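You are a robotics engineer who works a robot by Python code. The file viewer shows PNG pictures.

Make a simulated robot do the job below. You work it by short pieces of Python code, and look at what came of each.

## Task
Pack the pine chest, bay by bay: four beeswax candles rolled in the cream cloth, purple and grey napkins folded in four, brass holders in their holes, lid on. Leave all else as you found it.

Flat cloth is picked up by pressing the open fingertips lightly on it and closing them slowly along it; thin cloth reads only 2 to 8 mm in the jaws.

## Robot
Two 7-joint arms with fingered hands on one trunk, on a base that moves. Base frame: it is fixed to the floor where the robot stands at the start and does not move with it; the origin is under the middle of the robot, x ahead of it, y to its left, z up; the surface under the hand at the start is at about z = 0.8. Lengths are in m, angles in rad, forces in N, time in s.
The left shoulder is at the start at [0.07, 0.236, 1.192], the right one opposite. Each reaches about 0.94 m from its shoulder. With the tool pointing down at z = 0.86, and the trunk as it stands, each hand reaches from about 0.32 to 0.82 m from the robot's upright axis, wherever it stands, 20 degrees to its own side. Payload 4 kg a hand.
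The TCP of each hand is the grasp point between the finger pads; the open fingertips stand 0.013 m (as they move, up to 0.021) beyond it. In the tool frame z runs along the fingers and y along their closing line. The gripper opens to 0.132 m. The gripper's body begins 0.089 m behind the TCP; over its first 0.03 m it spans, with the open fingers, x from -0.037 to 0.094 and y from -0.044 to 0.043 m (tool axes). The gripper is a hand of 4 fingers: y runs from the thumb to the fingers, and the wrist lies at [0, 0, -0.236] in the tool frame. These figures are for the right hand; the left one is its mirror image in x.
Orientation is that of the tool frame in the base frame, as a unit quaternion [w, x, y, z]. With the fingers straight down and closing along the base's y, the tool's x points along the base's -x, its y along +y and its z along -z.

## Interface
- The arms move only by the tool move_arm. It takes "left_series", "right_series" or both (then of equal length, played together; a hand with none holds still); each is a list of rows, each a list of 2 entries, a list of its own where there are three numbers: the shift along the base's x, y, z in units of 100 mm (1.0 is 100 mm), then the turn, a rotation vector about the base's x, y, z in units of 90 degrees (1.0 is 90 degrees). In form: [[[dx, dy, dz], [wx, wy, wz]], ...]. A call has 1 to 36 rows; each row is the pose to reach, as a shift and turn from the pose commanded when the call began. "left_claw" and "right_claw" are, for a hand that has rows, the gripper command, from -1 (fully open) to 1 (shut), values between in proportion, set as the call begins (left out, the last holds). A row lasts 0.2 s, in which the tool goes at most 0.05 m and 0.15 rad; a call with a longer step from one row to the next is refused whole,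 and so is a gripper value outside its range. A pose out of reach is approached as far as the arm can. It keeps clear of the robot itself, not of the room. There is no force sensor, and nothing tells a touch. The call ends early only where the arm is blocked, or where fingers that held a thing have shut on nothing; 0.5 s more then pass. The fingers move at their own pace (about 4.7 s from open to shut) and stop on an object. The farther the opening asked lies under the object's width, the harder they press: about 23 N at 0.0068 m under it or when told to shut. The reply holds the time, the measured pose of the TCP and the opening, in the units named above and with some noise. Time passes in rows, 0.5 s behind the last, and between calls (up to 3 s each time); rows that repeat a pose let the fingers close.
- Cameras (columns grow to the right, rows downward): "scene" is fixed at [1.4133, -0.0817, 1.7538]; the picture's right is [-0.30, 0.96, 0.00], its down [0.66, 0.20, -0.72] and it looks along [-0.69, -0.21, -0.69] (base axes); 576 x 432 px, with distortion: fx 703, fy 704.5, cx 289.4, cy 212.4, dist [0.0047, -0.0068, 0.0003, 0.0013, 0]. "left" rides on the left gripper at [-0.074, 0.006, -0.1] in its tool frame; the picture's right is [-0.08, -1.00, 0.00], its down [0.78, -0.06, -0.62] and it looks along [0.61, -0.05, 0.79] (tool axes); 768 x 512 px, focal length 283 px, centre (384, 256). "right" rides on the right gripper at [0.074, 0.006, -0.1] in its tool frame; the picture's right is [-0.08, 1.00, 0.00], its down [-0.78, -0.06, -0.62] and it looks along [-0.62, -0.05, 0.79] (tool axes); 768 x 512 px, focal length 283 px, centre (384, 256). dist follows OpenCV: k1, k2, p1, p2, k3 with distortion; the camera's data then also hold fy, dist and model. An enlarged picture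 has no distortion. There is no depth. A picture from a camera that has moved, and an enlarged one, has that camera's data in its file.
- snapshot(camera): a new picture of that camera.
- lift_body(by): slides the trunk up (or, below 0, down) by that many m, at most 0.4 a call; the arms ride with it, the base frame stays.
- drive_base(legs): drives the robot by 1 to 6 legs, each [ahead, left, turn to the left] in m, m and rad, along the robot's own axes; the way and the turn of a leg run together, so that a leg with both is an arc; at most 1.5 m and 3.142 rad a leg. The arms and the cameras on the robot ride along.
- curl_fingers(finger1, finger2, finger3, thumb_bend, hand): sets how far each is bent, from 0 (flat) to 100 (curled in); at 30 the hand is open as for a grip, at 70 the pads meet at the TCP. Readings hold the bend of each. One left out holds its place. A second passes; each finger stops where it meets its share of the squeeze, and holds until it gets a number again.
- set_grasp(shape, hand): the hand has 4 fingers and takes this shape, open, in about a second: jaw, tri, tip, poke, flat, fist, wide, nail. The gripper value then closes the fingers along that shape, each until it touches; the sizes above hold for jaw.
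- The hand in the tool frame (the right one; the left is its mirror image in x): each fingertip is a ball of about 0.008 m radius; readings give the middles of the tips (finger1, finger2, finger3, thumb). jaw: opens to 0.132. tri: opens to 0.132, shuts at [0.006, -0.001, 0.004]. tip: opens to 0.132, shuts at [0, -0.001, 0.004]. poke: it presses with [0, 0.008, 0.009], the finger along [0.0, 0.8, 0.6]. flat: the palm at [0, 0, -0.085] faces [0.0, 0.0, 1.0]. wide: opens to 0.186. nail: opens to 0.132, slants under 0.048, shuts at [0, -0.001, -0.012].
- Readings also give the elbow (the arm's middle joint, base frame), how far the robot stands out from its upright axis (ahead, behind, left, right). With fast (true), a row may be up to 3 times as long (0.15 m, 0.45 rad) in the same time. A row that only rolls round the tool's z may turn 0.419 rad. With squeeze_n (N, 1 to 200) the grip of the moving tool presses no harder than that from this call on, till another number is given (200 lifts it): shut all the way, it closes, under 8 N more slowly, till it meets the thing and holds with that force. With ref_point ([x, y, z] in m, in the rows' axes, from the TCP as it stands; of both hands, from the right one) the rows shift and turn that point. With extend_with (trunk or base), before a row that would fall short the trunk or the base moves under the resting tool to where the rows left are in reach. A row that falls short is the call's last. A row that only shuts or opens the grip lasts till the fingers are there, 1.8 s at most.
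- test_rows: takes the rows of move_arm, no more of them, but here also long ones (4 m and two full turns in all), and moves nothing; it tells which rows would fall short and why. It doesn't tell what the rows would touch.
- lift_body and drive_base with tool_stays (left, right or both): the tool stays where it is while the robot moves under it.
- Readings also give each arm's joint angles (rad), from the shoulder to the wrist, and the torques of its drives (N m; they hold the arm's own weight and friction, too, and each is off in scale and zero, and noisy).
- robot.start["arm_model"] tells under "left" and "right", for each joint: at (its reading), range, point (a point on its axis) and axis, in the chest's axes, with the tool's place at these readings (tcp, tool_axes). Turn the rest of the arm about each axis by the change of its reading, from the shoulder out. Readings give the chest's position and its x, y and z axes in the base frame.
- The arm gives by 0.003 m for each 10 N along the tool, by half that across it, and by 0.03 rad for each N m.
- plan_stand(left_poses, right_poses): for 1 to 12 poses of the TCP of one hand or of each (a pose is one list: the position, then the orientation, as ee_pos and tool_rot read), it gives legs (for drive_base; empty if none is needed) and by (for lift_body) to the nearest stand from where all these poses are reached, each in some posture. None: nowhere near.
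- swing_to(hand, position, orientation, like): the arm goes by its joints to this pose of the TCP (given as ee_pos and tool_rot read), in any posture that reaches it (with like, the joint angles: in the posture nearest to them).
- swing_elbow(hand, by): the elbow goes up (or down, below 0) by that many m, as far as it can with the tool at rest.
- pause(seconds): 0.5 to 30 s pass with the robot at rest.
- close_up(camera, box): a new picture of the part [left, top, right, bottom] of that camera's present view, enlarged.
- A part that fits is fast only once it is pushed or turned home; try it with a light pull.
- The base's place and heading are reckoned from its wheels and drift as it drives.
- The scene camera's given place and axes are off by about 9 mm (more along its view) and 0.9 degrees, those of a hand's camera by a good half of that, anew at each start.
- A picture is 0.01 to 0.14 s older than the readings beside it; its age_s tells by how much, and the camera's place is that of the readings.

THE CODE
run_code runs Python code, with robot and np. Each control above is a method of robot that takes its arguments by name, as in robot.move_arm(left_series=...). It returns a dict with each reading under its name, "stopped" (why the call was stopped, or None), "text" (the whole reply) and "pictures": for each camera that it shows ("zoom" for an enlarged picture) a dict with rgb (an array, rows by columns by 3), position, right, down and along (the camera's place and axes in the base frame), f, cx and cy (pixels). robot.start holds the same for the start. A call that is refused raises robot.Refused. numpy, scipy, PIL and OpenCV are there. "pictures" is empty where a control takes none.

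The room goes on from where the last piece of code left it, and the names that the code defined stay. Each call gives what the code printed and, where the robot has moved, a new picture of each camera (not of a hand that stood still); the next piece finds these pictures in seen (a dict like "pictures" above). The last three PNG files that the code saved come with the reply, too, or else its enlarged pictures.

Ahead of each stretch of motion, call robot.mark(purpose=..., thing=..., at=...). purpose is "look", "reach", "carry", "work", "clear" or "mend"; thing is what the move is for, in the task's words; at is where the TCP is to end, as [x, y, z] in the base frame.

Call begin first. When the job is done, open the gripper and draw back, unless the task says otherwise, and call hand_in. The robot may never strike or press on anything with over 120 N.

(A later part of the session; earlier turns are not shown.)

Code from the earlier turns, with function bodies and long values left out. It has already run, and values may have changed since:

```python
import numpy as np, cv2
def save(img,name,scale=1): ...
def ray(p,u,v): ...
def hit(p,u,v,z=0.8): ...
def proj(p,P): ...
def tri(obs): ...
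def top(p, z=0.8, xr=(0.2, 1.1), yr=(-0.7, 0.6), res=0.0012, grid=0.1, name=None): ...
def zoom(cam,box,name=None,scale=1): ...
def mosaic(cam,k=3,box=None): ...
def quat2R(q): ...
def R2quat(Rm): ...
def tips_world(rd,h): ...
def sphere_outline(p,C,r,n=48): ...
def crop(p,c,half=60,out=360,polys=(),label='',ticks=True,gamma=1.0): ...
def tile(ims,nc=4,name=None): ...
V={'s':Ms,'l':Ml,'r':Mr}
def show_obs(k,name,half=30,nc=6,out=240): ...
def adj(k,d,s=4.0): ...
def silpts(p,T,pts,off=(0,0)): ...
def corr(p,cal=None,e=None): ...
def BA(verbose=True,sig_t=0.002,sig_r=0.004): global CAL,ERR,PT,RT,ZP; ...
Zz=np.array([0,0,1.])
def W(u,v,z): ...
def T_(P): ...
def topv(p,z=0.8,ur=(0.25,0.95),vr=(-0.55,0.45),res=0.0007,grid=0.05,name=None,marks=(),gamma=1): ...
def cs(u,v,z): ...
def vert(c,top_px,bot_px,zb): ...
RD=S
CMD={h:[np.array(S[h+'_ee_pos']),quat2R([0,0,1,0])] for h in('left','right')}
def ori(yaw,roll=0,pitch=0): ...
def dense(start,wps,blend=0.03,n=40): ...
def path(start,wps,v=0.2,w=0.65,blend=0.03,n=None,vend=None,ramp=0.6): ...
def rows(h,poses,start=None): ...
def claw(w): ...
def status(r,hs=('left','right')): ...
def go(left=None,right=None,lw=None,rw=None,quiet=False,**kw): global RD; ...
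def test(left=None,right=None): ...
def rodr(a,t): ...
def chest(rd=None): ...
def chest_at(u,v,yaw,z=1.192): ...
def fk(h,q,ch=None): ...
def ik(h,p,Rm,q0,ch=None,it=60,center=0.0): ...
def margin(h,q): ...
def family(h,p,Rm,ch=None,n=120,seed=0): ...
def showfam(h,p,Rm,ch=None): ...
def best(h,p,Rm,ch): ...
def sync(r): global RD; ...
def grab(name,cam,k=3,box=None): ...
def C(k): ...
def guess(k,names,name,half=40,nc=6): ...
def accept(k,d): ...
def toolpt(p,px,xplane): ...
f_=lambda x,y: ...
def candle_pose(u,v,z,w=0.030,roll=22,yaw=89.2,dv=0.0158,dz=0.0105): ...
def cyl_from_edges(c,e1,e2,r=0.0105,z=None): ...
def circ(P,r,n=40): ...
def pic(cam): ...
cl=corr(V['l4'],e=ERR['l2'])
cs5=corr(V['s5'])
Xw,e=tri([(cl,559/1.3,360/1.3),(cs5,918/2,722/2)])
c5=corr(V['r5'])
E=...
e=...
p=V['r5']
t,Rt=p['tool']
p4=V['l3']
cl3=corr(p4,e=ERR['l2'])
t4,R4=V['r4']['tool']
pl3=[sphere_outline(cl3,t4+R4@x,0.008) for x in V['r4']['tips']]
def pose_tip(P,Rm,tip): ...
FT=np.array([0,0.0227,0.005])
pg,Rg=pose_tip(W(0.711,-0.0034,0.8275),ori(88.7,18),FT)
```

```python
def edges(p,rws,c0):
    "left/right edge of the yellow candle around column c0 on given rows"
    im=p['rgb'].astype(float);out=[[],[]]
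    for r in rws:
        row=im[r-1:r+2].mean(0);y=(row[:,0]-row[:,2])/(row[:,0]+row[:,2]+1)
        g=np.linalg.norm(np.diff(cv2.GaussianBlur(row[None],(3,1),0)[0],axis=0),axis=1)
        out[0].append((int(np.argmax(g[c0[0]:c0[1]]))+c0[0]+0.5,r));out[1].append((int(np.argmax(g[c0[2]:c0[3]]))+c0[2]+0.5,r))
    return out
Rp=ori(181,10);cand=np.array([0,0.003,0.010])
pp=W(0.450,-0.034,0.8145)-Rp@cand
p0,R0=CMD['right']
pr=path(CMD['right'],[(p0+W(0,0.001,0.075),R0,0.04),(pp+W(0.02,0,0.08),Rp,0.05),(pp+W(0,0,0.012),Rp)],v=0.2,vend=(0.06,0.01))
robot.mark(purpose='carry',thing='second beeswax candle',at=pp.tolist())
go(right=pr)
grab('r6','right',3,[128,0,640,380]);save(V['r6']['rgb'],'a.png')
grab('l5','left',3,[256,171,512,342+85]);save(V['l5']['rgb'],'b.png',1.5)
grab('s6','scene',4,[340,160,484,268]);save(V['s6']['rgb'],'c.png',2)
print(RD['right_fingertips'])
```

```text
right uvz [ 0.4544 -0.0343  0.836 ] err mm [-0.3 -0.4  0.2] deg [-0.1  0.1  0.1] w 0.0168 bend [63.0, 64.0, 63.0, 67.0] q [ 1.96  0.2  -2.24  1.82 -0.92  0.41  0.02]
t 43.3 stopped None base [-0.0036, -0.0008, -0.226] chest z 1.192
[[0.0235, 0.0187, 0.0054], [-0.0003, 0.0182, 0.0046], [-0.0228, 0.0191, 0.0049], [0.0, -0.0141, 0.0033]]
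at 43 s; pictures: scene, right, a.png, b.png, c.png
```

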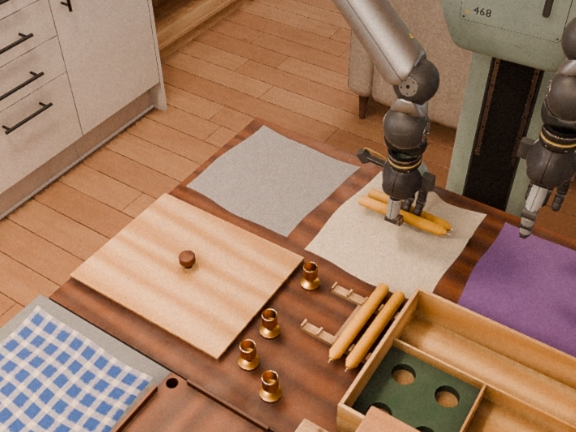

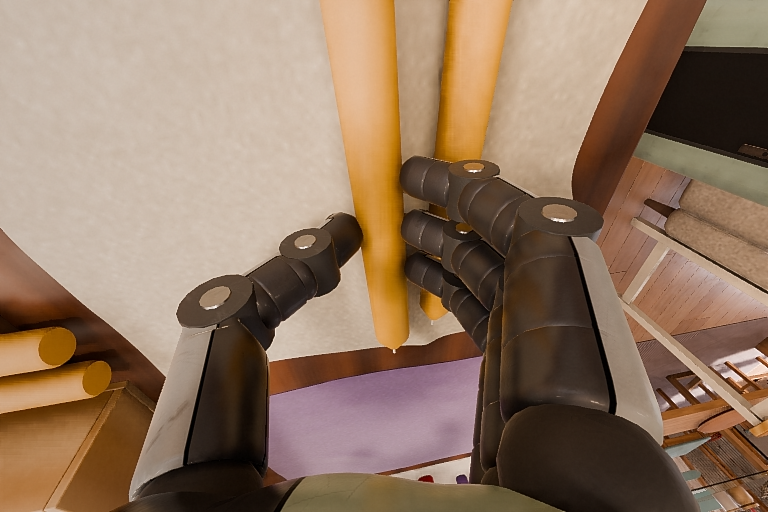

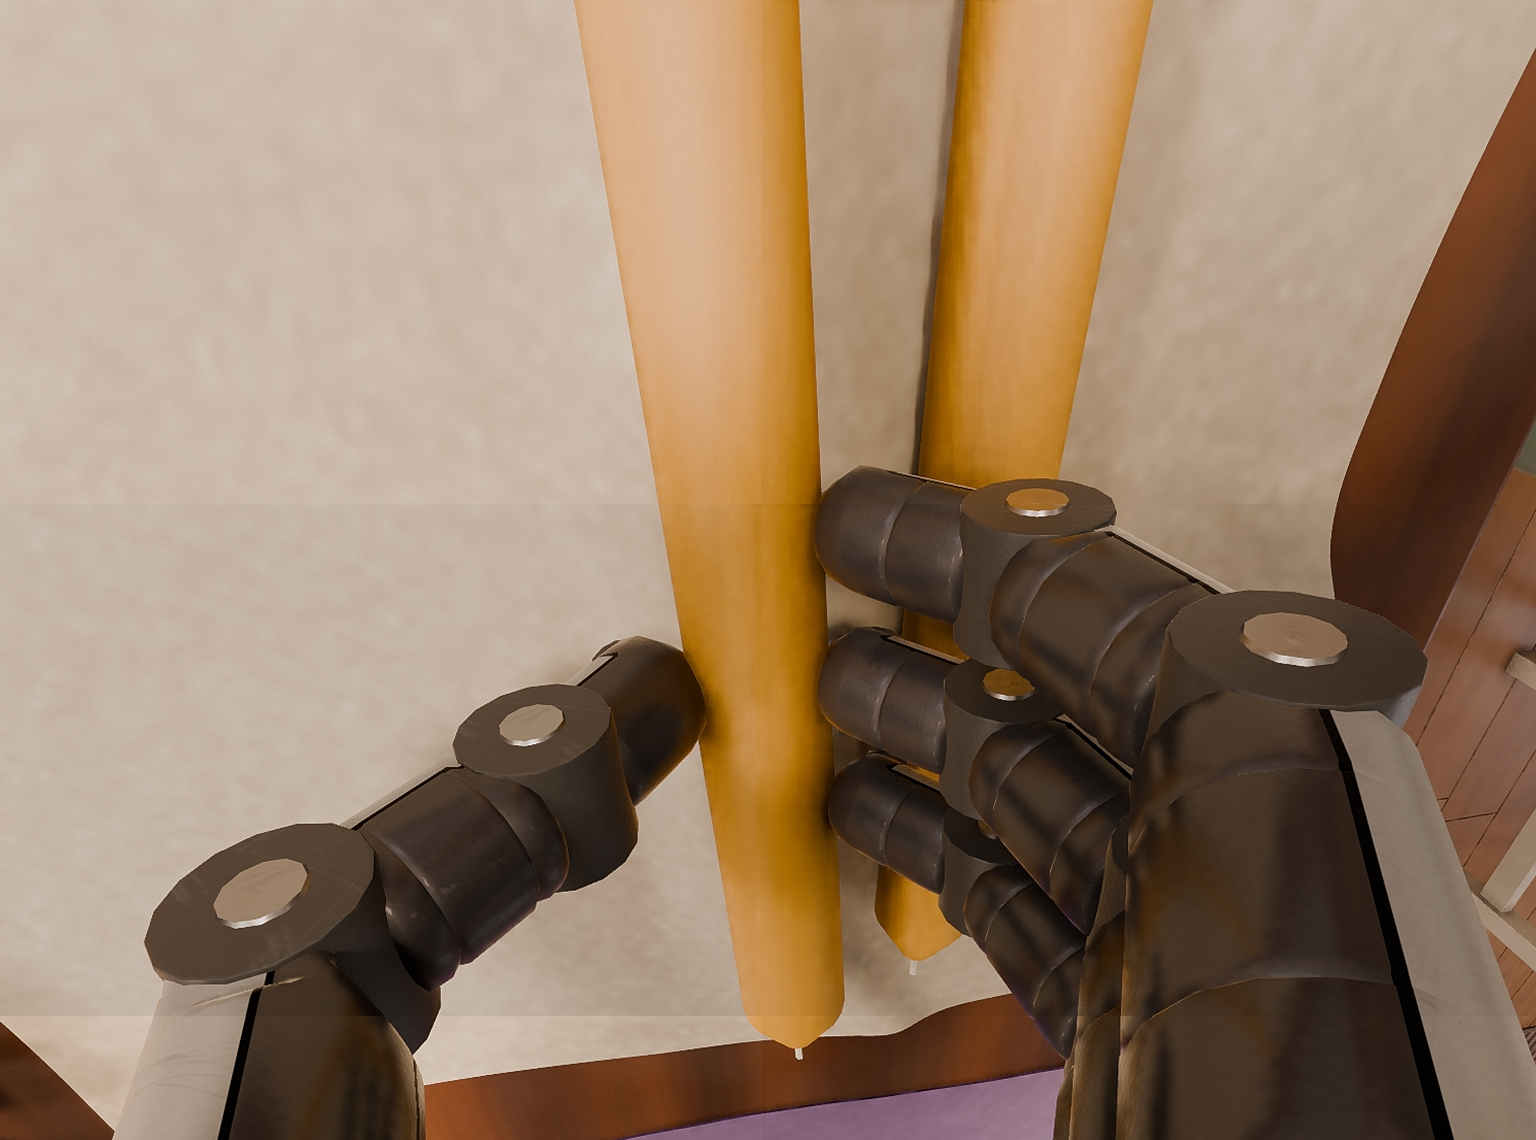

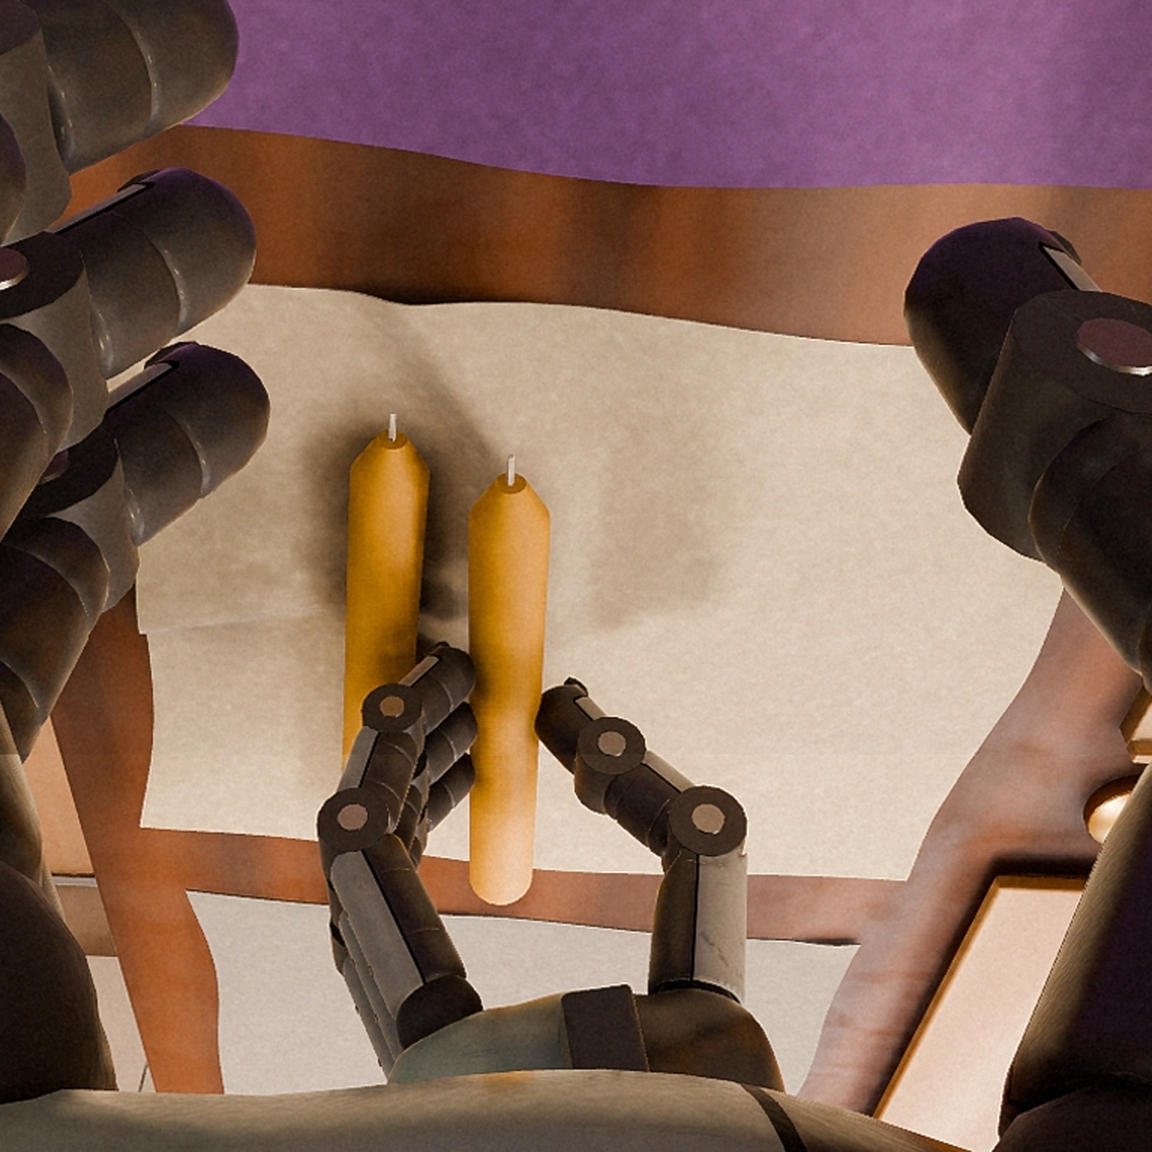

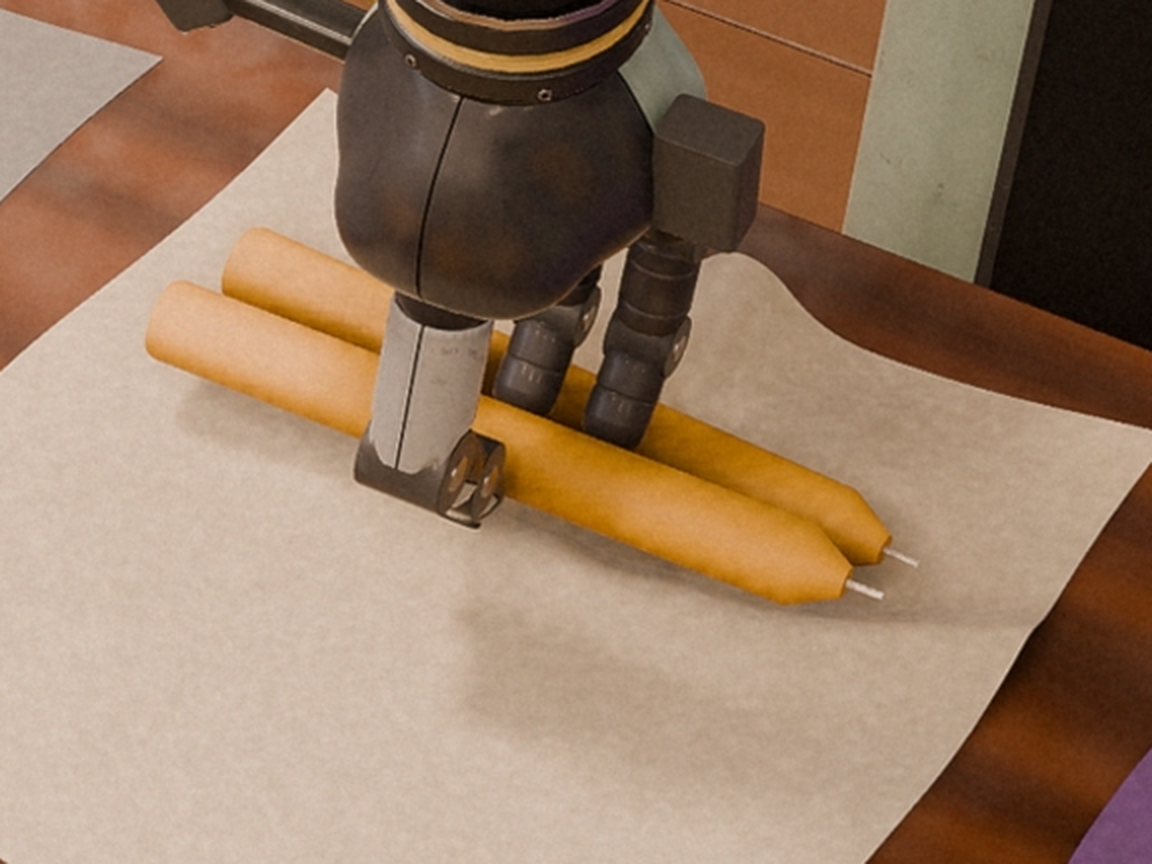

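```python
c6=corr(V['r6'])
for e in [(((574,0),(742,1010)),((799,0),(845,1000))),(((965,0),(918,470)),((1153,0),(1060,470)))]:
    X,ax=cyl_from_edges(c6,*e);X=T_(X);ax=T_(ax);print([X+ax*(v-X[1])/ax[1] for v in(-0.125,-0.034,0.055)])
cl=corr(V['l5'],e=ERR['l2']);cs6=corr(V['s6'])
for a,b,c_ in [((511,456),(882,596),(799,1058)),((392,414),(917,564),(913,973))]:
    Xw,e=tri([(cl,a[0]/1.5,a[1]/1.5),(cs6,b[0]/2,b[1]/2)]);print(T_(Xw),e,T_(hit(c6,*c_,Xw[2])))
print(T_(tips_world(RD,'right')))
```

```text
[array([ 0.4532, -0.125 ,  0.8277]), array([ 0.4507, -0.034 ,  0.8285]), array([0.4482, 0.055 , 0.8293])]
[array([ 0.4072, -0.125 ,  0.8106]), array([ 0.4123, -0.034 ,  0.8122]), array([0.4172, 0.055 , 0.8137])]
[0.4444 0.0655 0.826 ] [0.00017706498582816297, 0.00017706498582813557] [0.4475 0.0667 0.826 ]
[0.4136 0.0638 0.8103] [3.0444405753319674e-06, 3.04444057537077e-06] [0.4162 0.0647 0.8103]
[[ 0.4354 -0.0582  0.834 ]
 [ 0.4356 -0.0343  0.8346]
 [ 0.4343 -0.0119  0.8345]
 [ 0.4677 -0.034   0.8303]]
at 43 s; pictures: none, as the robot has not moved
```

```python
p0,R0=CMD['right']
R1=rodr(Zz,np.radians(3.0))@R0
pp=p0+W(-0.003,0,-0.0143)
go(right=path(CMD['right'],[(pp,R1)],v=0.04))
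robot.mark(purpose='clear',thing='second beeswax candle',at=(pp+[0,0,0.06]).tolist())
go(right=[(pp+[0,0,0.001],R1),(pp+[0,0,0.003],R1)],rw=0.026)
print(RD['right_fingertips'])
pg,Rg=pose_tip(W(0.711,0.0283,0.8275),ori(88.7,19),FT)
pr=path(CMD['right'],[(pp+W(0.004,0,0.07),R1,0.04),(pg+W(-0.02,-0.015,0.08),Rg,0.04),(pg+W(0,-0.002,0.025),Rg)],v=0.2,vend=(0.07,0.01))
robot.mark(purpose='reach',thing='third beeswax candle',at=pg.tolist())
go(right=pr,rw=0.030)
grab('r7','right',3,[128,0,640,342]);save(V['r7']['rgb'],'a.png')
print(T_(tips_world(RD,'right')))
grab('s7','scene',4,[330,150,500,278]);topv(corr(V['s7']),0.8108,(0.30,0.55),(-0.2,0.15),0.0004,0.02,name='c.png')
```

```text
right uvz [ 0.4517 -0.0343  0.8215] err mm [-0.  -0.4 -0. ] deg [ 0.  -0.1  0.1] w 0.0168 bend [63.0, 63.0, 63.0, 67.0] q [ 1.91  0.21 -2.22  1.8  -0.94  0.37 -0.04]
t 44.6 stopped None base [-0.0036, -0.0008, -0.226] chest z 1.1927
right uvz [ 0.452  -0.0339  0.8245] err mm [ 0.3 -0.  -0. ] deg [-0.2  0.   0. ] w 0.0204 bend [62.0, 62.0, 62.0, 66.0] q [ 1.92  0.21 -2.22  1.8  -0.95  0.38 -0.04]
t 45.7 stopped None base [-0.0036, -0.0008, -0.226] chest z 1.1927
[[0.0224, 0.0222, 0.0049], [0.0001, 0.021, 0.0062], [-0.0226, 0.0213, 0.0047], [0.0001, -0.0165, 0.004]]
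right uvz [0.7104 0.0028 0.8502] err mm [-0.  -0.4  0.4] deg [-0.   0.2 -0. ] w 0.0292 bend [61.0, 61.0, 61.0, 61.0] q [ 1.64  0.06 -2.04  0.71 -1.03  0.62  0.89]
t 51.1 stopped None base [-0.0036, -0.0008, -0.226] chest z 1.1914
[[ 0.6881  0.0279  0.8527]
 [ 0.7105  0.0255  0.8523]
 [ 0.7343  0.0254  0.8534]
 [ 0.7101 -0.0195  0.838 ]]
at 51 s; pictures: scene, right, a.png, c.png
```

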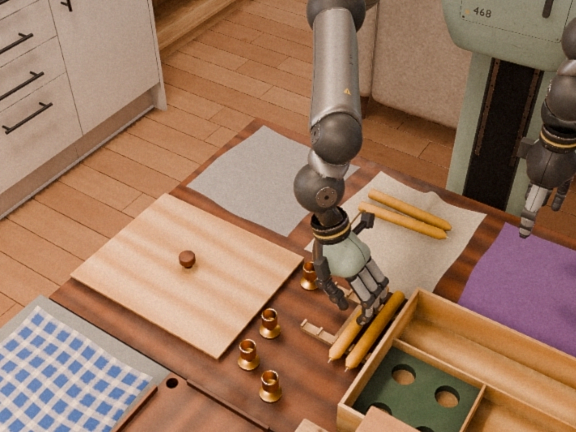

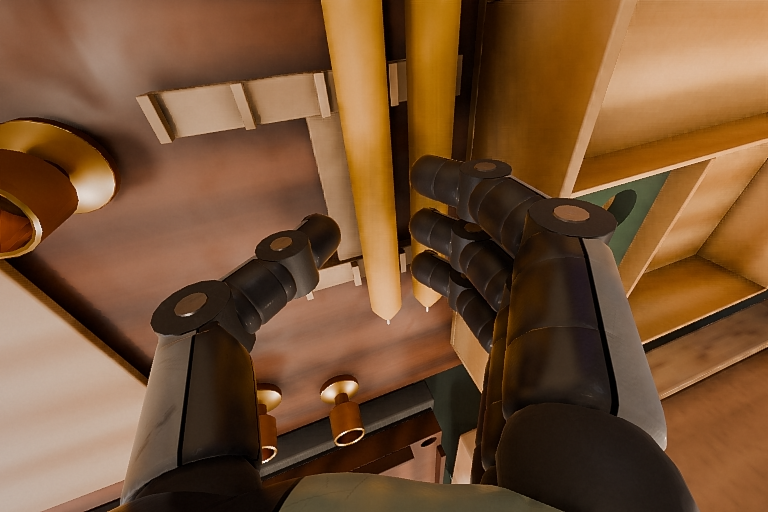

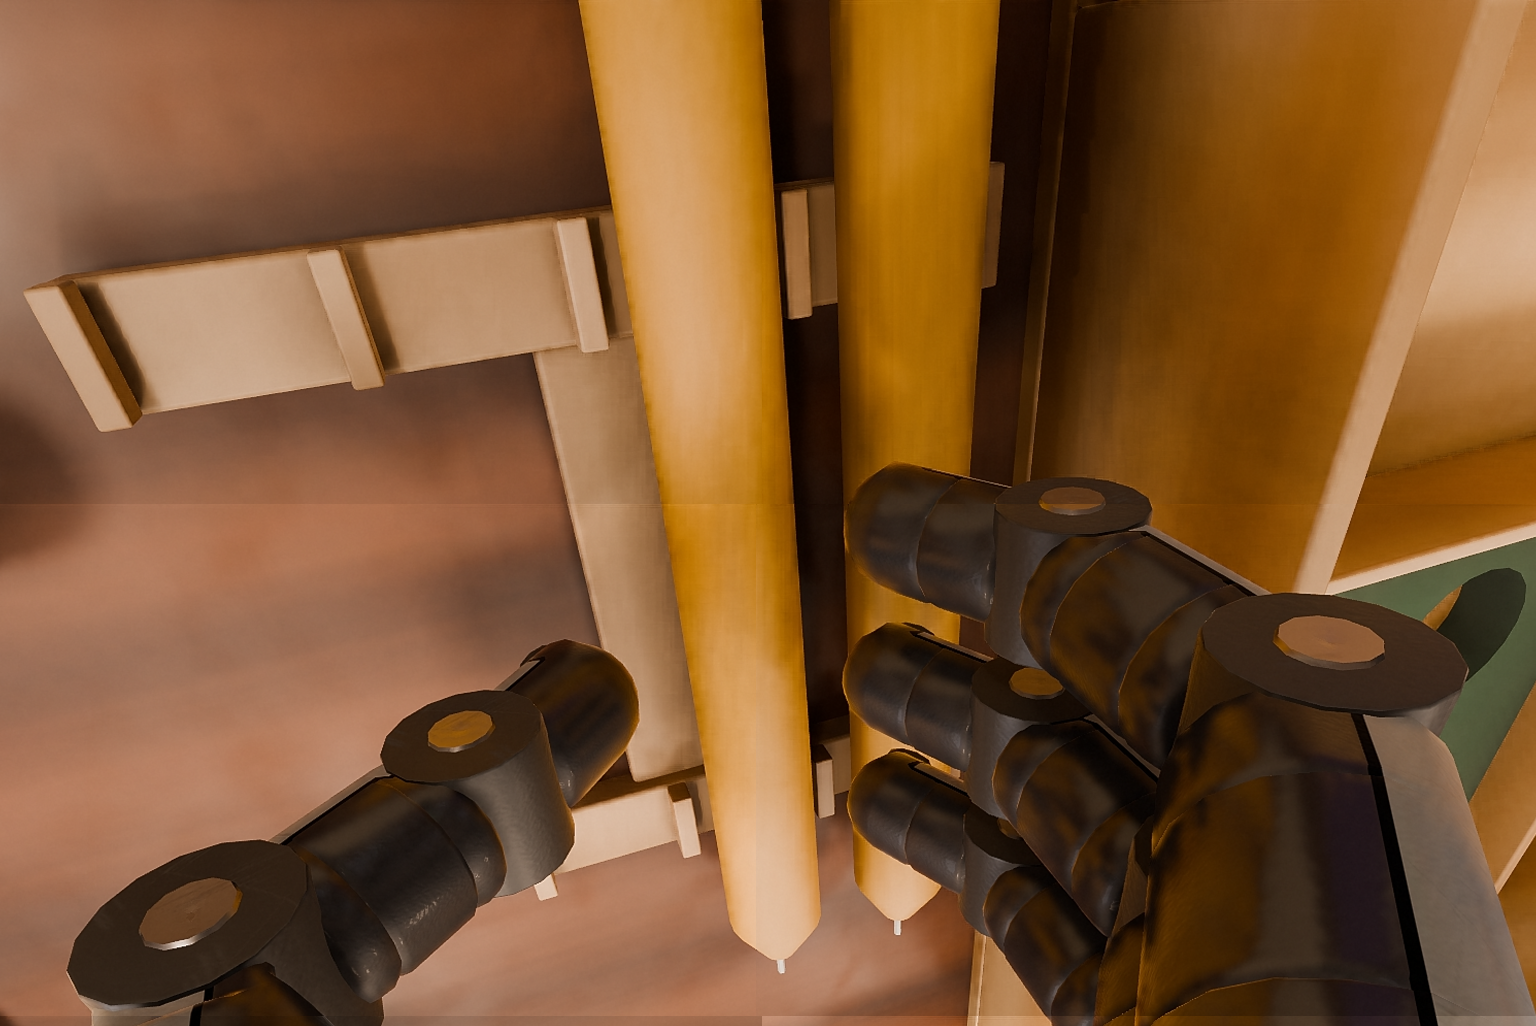

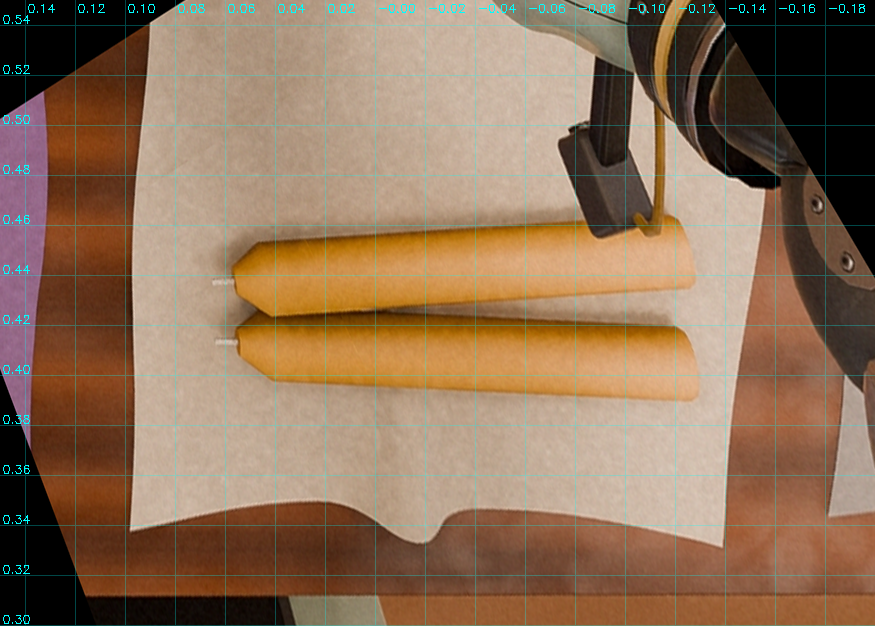

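```python
c7=corr(V['r7'])
E=[(((579,0),(731,925)),((762,0),(820,920))),(((830,0),(854,880)),((999,0),(972,460)))]
AX=[]
for e in E:
    X,ax=cyl_from_edges(c7,*e);X=T_(X);ax=T_(ax);print(X+ax*(0.68-X[0])/ax[0],X+ax*(0.712-X[0])/ax[0],ax/ax[0])
print('wicks',T_(hit(c7,782,972,0.817)),T_(hit(c7,898,934,0.817)))
c5=corr(V['r5'])
print('rail corner',T_(tri([(c7,140,413),(c5,345,366)])[0]),'peg',T_(tri([(c7,101,431),(c5,315,384)])[0]))
print('spine',T_(hit(c7,533,353,0.805)),T_(hit(c7,634,781,0.805)))
print('chest wall',T_(hit(c7,1428,0,0.8685)),T_(hit(c7,1498,0,0.8685)),T_(hit(c7,1292,590,0.8685)))
```

```text
[0.68   0.0128 0.8174] [0.712  0.0124 0.8167] [ 1.     -0.0125 -0.0196]
[0.68   0.0435 0.8188] [0.712  0.0423 0.8202] [ 1.     -0.0363  0.0446]
wicks [0.8119 0.0107 0.817 ] [0.8127 0.0421 0.817 ]
rail corner [ 0.6671 -0.0627  0.8093] peg [ 0.6677 -0.0667  0.813 ]
spine [ 0.6693 -0.011   0.805 ] [ 0.7514 -0.0121  0.805 ]
chest wall [0.642  0.0706 0.8685] [0.6426 0.0792 0.8685] [0.7023 0.0765 0.8685]
at 51 s; pictures: none, as the robot has not moved
```

```python
pg,Rg=pose_tip(W(0.711,0.0286,0.8272),ori(89.2,18),FT)
go(right=path(CMD['right'],[(pg,Rg)],v=0.05))
print(T_(tips_world(RD,'right')))
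go(right=[(pg,Rg)]*2,rw=0.0,squeeze_n=8)
print(T_(tips_world(RD,'right')),RD['right_fingertips'])
```

```text
right uvz [0.711  0.006  0.8246] err mm [ 0.3  0.5 -0.3] deg [ 0.2 -0.1  0. ] w 0.0296 bend [61.0, 61.0, 61.0, 61.0] q [ 1.6   0.03 -2.07  0.65 -1.    0.62  0.88]
t 52.6 stopped None base [-0.0036, -0.0008, -0.226] chest z 1.1914
[[ 0.6884  0.0309  0.8266]
 [ 0.7108  0.0287  0.8264]
 [ 0.7346  0.0288  0.8276]
 [ 0.7109 -0.0165  0.8127]]
right uvz [0.7106 0.0055 0.8247] err mm [-0.1  0.  -0.2] deg [-0.1 -0.2 -0.1] w 0.0192 bend [64.0, 64.0, 64.0, 64.0] q [ 1.6   0.03 -2.07  0.66 -1.    0.62  0.88]
t 58.1 stopped None base [-0.0036, -0.0008, -0.226] chest z 1.1914
[[ 0.6879  0.0252  0.8258]
 [ 0.7106  0.0243  0.8256]
 [ 0.7338  0.0245  0.8252]
 [ 0.7115 -0.0122  0.8153]] [[0.023, 0.0188, 0.0048], [0.0003, 0.0182, 0.005], [-0.0229, 0.0186, 0.0056], [-0.0011, -0.0197, 0.0035]]
at 58 s; pictures: scene, right
```

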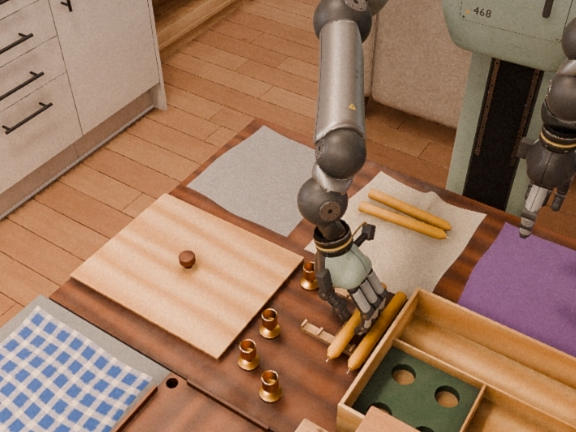

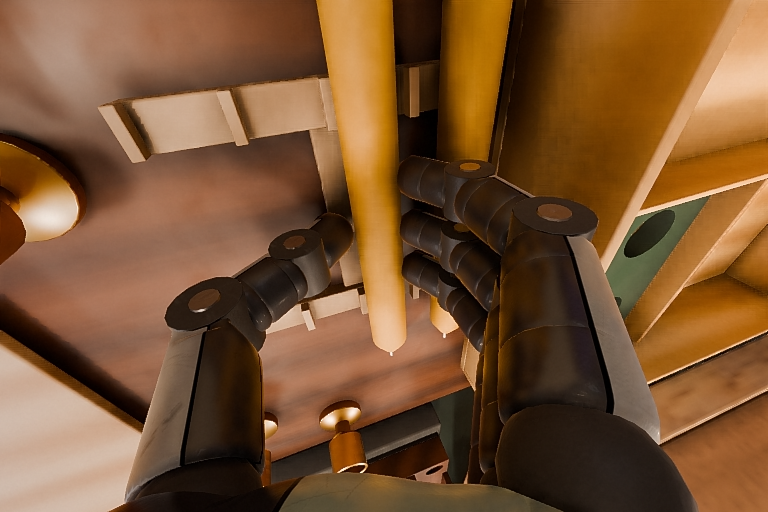

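```python
grab('r8','right',5,[250,120,500,340]);save(V['r8']['rgb'],'a.png')
grab('s8','scene',6,[290,260,420,380]);save(V['s8']['rgb'],'b.png',1.5)
print(RD['text'])
```

```text
time_s: 58.1
left_ee_pos: [0.4868, 0.0696, 0.9508]
left_tool_rot: [-0.001, -0.601, 0.8, 0.001]
left_width: 0.0712
left_shape: jaw
left_bend: [49.0, 49.0, 49.0, 48.0]
left_fingertips: [[-0.0227, 0.0413, 0.0054], [-0.0001, 0.0419, 0.0065], [0.0229, 0.0418, 0.005], [-0.0003, -0.0443, 0.0041]]
left_joint angles: [2.124, 0.653, -2.028, 2.094, -1.265, 0.319, -0.236]
left_joint torques: [18.29, -2.82, 7.08, -2.62, 0.0, -0.06, 0.08]
left_elbow: [0.413, 0.3399, 1.334]
right_ee_pos: [0.6846, -0.1906, 0.8247]
right_tool_rot: [0.025, 0.145, 0.977, 0.154]
right_width: 0.0192
right_shape: jaw
right_bend: [64.0, 64.0, 64.0, 64.0]
right_fingertips: [[0.023, 0.0188, 0.0048], [0.0003, 0.0182, 0.005], [-0.0229, 0.0186, 0.0056], [-0.0011, -0.0197, 0.0035]]
right_joint angles: [1.597, 0.03, -2.068, 0.656, -1.005, 0.616, 0.883]
right_joint torques: [25.1, 0.07, 5.37, -2.65, 0.63, 0.35, -0.03]
right_elbow: [0.359, -0.3059, 1.186]
right joints allow a turn about the tool's z of: [2.443, -4.363]
trunk travel left (down, up): [-0.672, 0.268]
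robot x, y, heading: [-0.0036, -0.0008, -0.226]
stands out: [0.76, 0.29, 0.5, 0.3]
chest position: [0.0052, -0.0003, 1.1914]
chest axes: [[0.9748, -0.2232, -0.0042], [0.2232, 0.9748, -0.0006], [0.0043, -0.0003, 1.0]]
at 66 s; pictures: a.png, b.png
```

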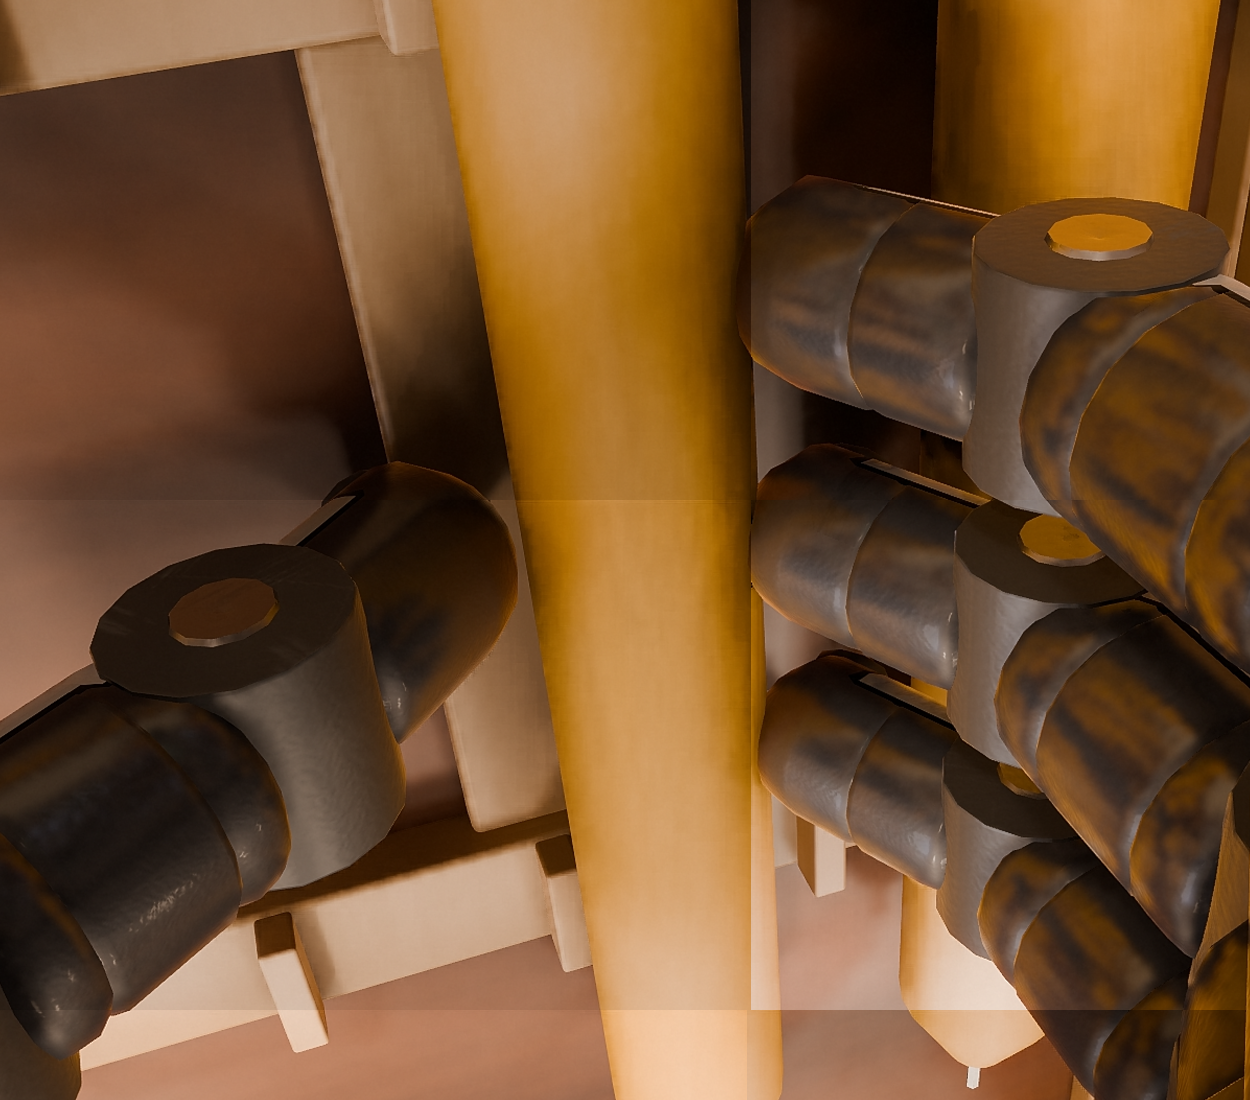

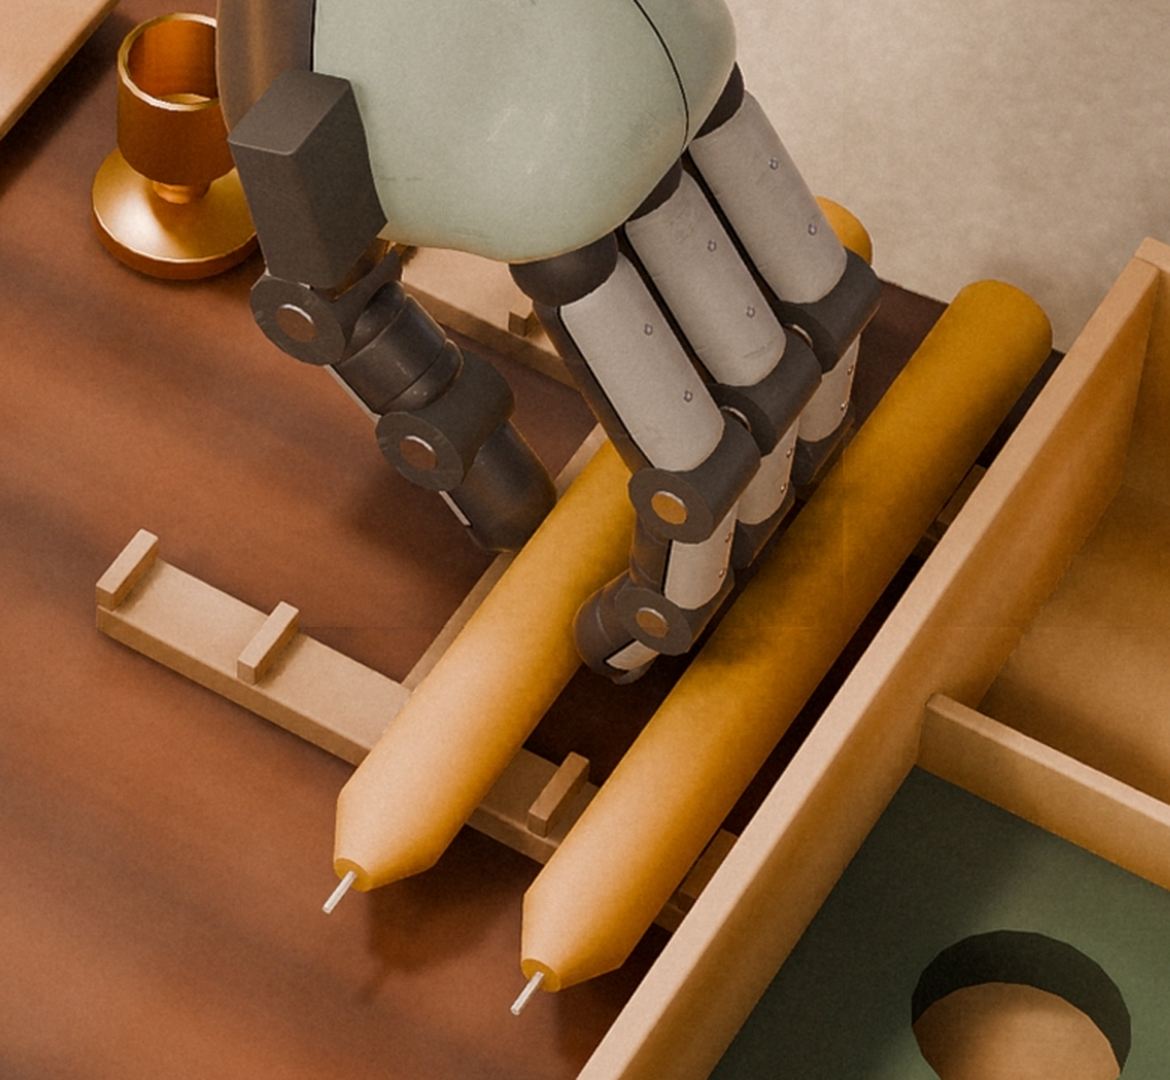

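```python
p0,R0=CMD['right'];ft=np.array([0,0.0185,0.005])
pg,Rg=pose_tip(p0+R0@ft,ori(89.2,13.5),ft)
robot.mark(purpose='mend',thing='third beeswax candle',at=pg.tolist())
go(right=path(CMD['right'],[(pg,Rg)],v=0.03,w=0.2)+[(pg,Rg)],rw=0.0,squeeze_n=8)
print(T_(tips_world(RD,'right')),RD['right_fingertips'])
z=zoom('right',[250,130,520,310],'a.png');z=zoom('scene',[290,260,420,380],'b.png',1.6)
```

```text
right uvz [0.7108 0.0058 0.8261] err mm [ 0.2  0.3 -0.3] deg [-0.3  0.1  0. ] w 0.018 bend [64.0, 64.0, 64.0, 65.0] q [ 1.61 -0.07 -2.2   0.57 -1.01  0.7   0.92]
t 67.8 stopped None base [-0.0036, -0.0007, -0.226] chest z 1.1929
[[ 0.6884  0.0245  0.8254]
 [ 0.7115  0.0227  0.8251]
 [ 0.7339  0.0232  0.825 ]
 [ 0.7107 -0.0095  0.8193]] [[0.0227, 0.0178, 0.0049], [-0.0004, 0.0163, 0.0049], [-0.0228, 0.017, 0.0051], [-0.0001, -0.0164, 0.0031]]
at 68 s; pictures: scene, right, a.png, b.png
```

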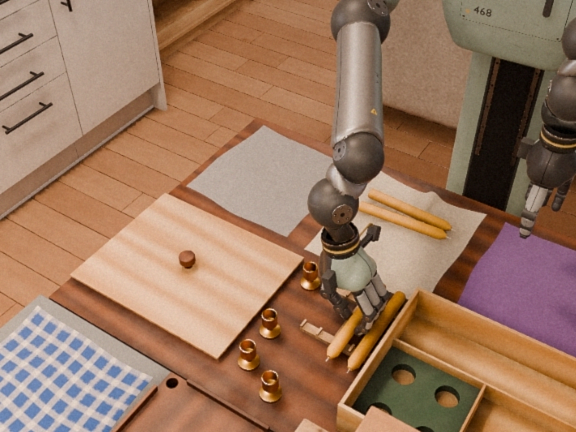

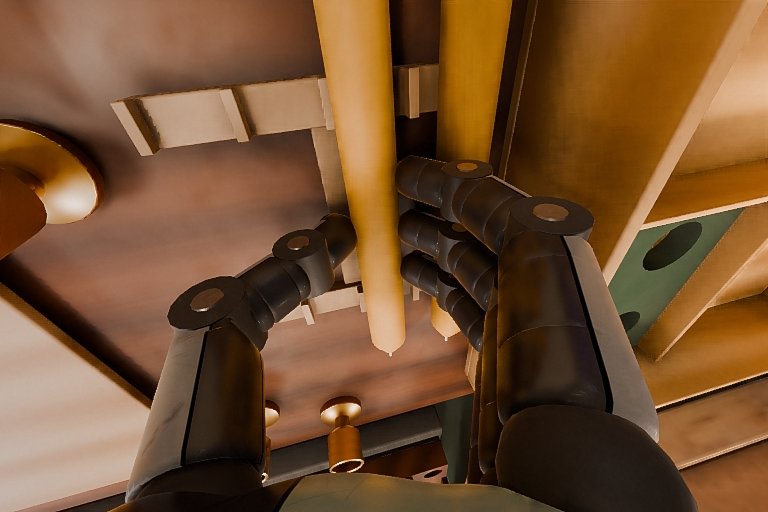

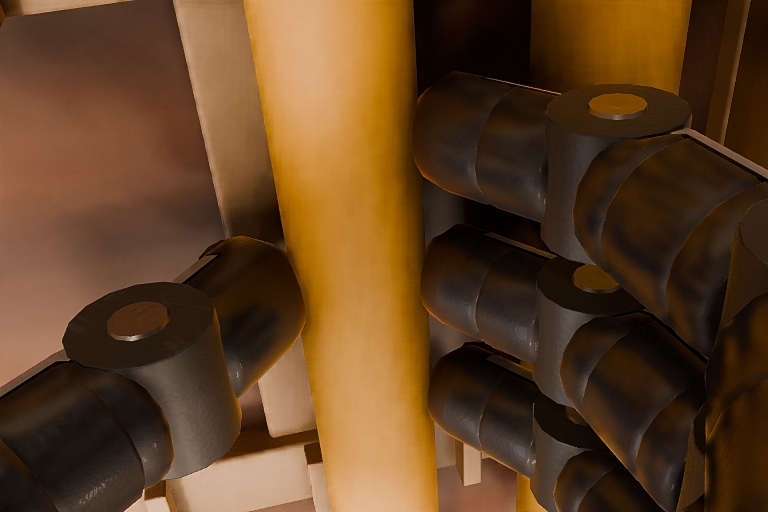

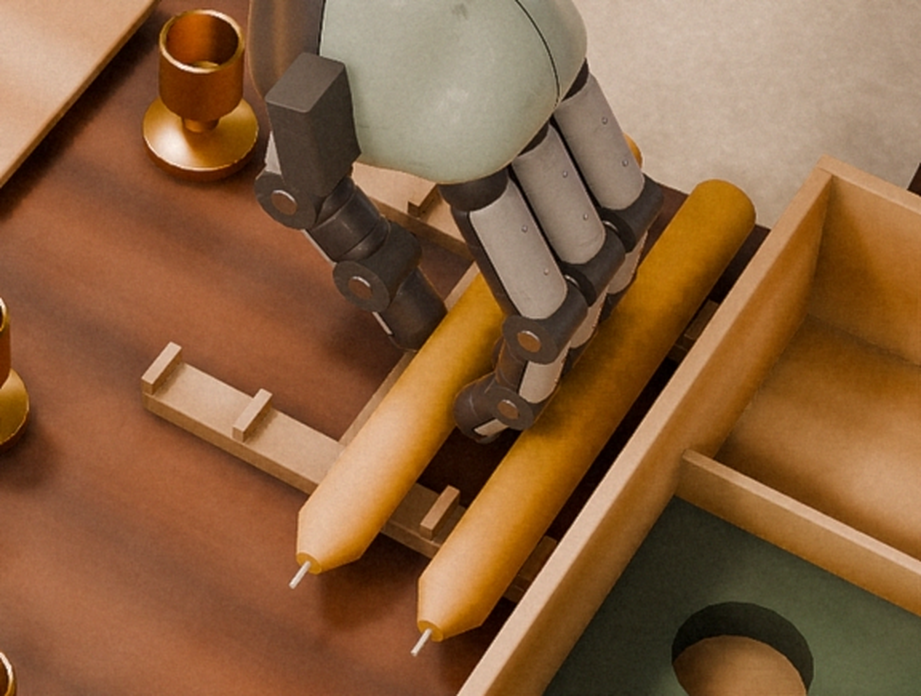

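```python
Rp=ori(181,10);cand=np.array([0,0.0005,0.010])
pp=W(0.4825,-0.034,0.8135)-Rp@cand
p0,R0=CMD['right']
pr=path(CMD['right'],[(p0+W(-0.004,0.0,0.078),R0,0.04),(pp+W(0.02,0,0.082),Rp,0.05),(pp+W(0,0,0.012),Rp)],v=0.2,vend=(0.06,0.01))
test(right=pr)
robot.mark(purpose='carry',thing='third beeswax candle',at=pp.tolist())
go(right=pr)
grab('r9','right',3,[128,0,640,380]);save(V['r9']['rgb'],'a.png')
print(RD['right_fingertips'],T_(tips_world(RD,'right')))
```

```text
every row is in reach
right fingertips at the last pose, as now bent (base frame): [[0.434, -0.184, 0.833], [0.44, -0.162, 0.833], [0.446, -0.139, 0.833], [0.472, -0.17, 0.829]]
right uvz [ 0.4848 -0.0342  0.8351] err mm [ 0.1 -0.2 -0.2] deg [-0.3 -0.1  0. ] w 0.018 bend [65.0, 65.0, 65.0, 65.0] q [ 1.91  0.2  -2.22  1.69 -0.98  0.44 -0.08]
t 73.1 stopped None base [-0.0036, -0.0008, -0.226] chest z 1.1931
[[0.0227, 0.0178, 0.0049], [-0.0004, 0.0163, 0.0049], [-0.0228, 0.017, 0.0051], [-0.0001, -0.0164, 0.0031]] [[ 0.4668 -0.0572  0.8335]
 [ 0.4679 -0.0341  0.8331]
 [ 0.4668 -0.0117  0.8329]
 [ 0.5004 -0.0339  0.8292]]
at 73 s; pictures: scene, right, a.png
```

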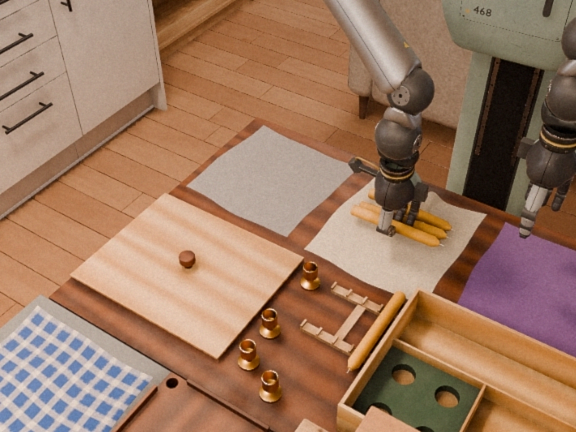

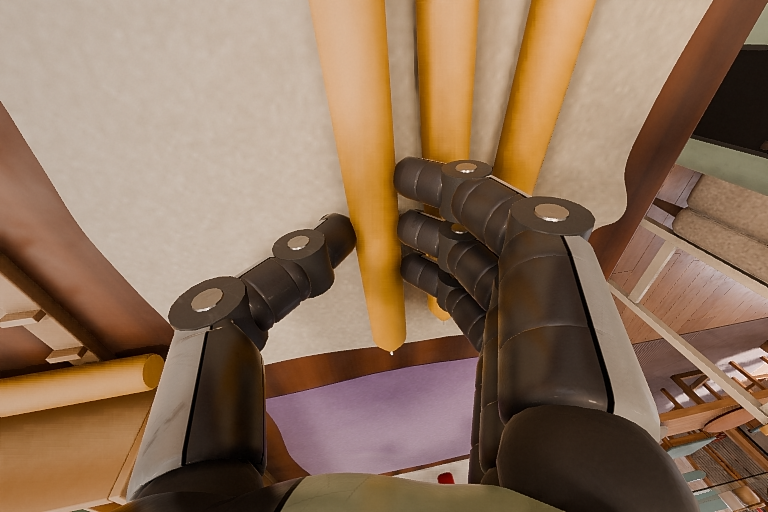

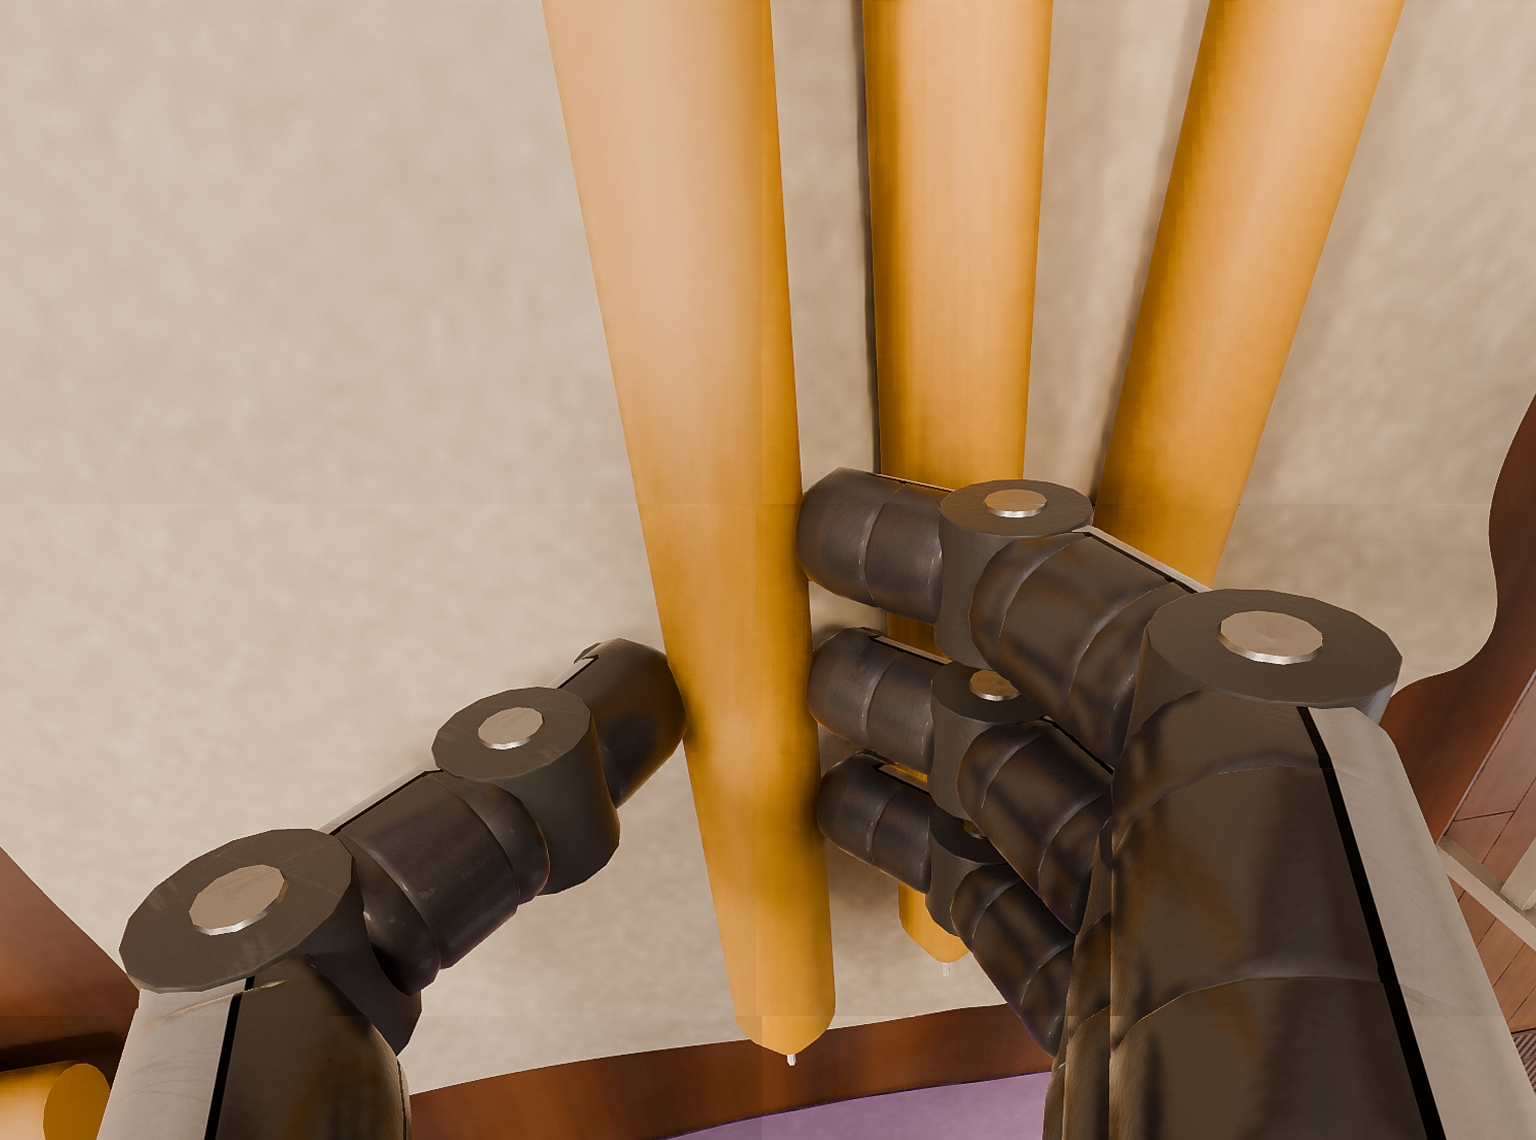

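```python
c9=corr(V['r9'])
for e in [(((542,0),(734,1020)),((770,0),(835,1010))),(((863,0),(881,470)),((1053,0),(1023,470))),(((1211,0),(1096,490)),((1404,0),(1213,580)))]:
    X,ax=cyl_from_edges(c9,*e);X=T_(X);ax=T_(ax);print([X+ax*(v-X[1])/ax[1] for v in(-0.125,-0.034,0.055)])
grab('s9','scene',4,[280,260,430,390]);a=topv(corr(V['s9']),0.8167,(0.60,0.84),(-0.13,0.11),0.0003,0.02);b=topv(corr(V['s']),0.8167,(0.60,0.84),(-0.13,0.11),0.0003,0.02);save(np.hstack([a,b]),'a.png')
```

```text
[array([ 0.4866, -0.125 ,  0.8278]), array([ 0.4837, -0.034 ,  0.8273]), array([0.481 , 0.055 , 0.8268])]
[array([ 0.4518, -0.125 ,  0.8105]), array([ 0.4462, -0.034 ,  0.8113]), array([0.4408, 0.055 , 0.8121])]
[array([ 0.4052, -0.125 ,  0.809 ]), array([ 0.4136, -0.034 ,  0.814 ]), array([0.4219, 0.055 , 0.8189])]
at 73 s; pictures: a.png
```

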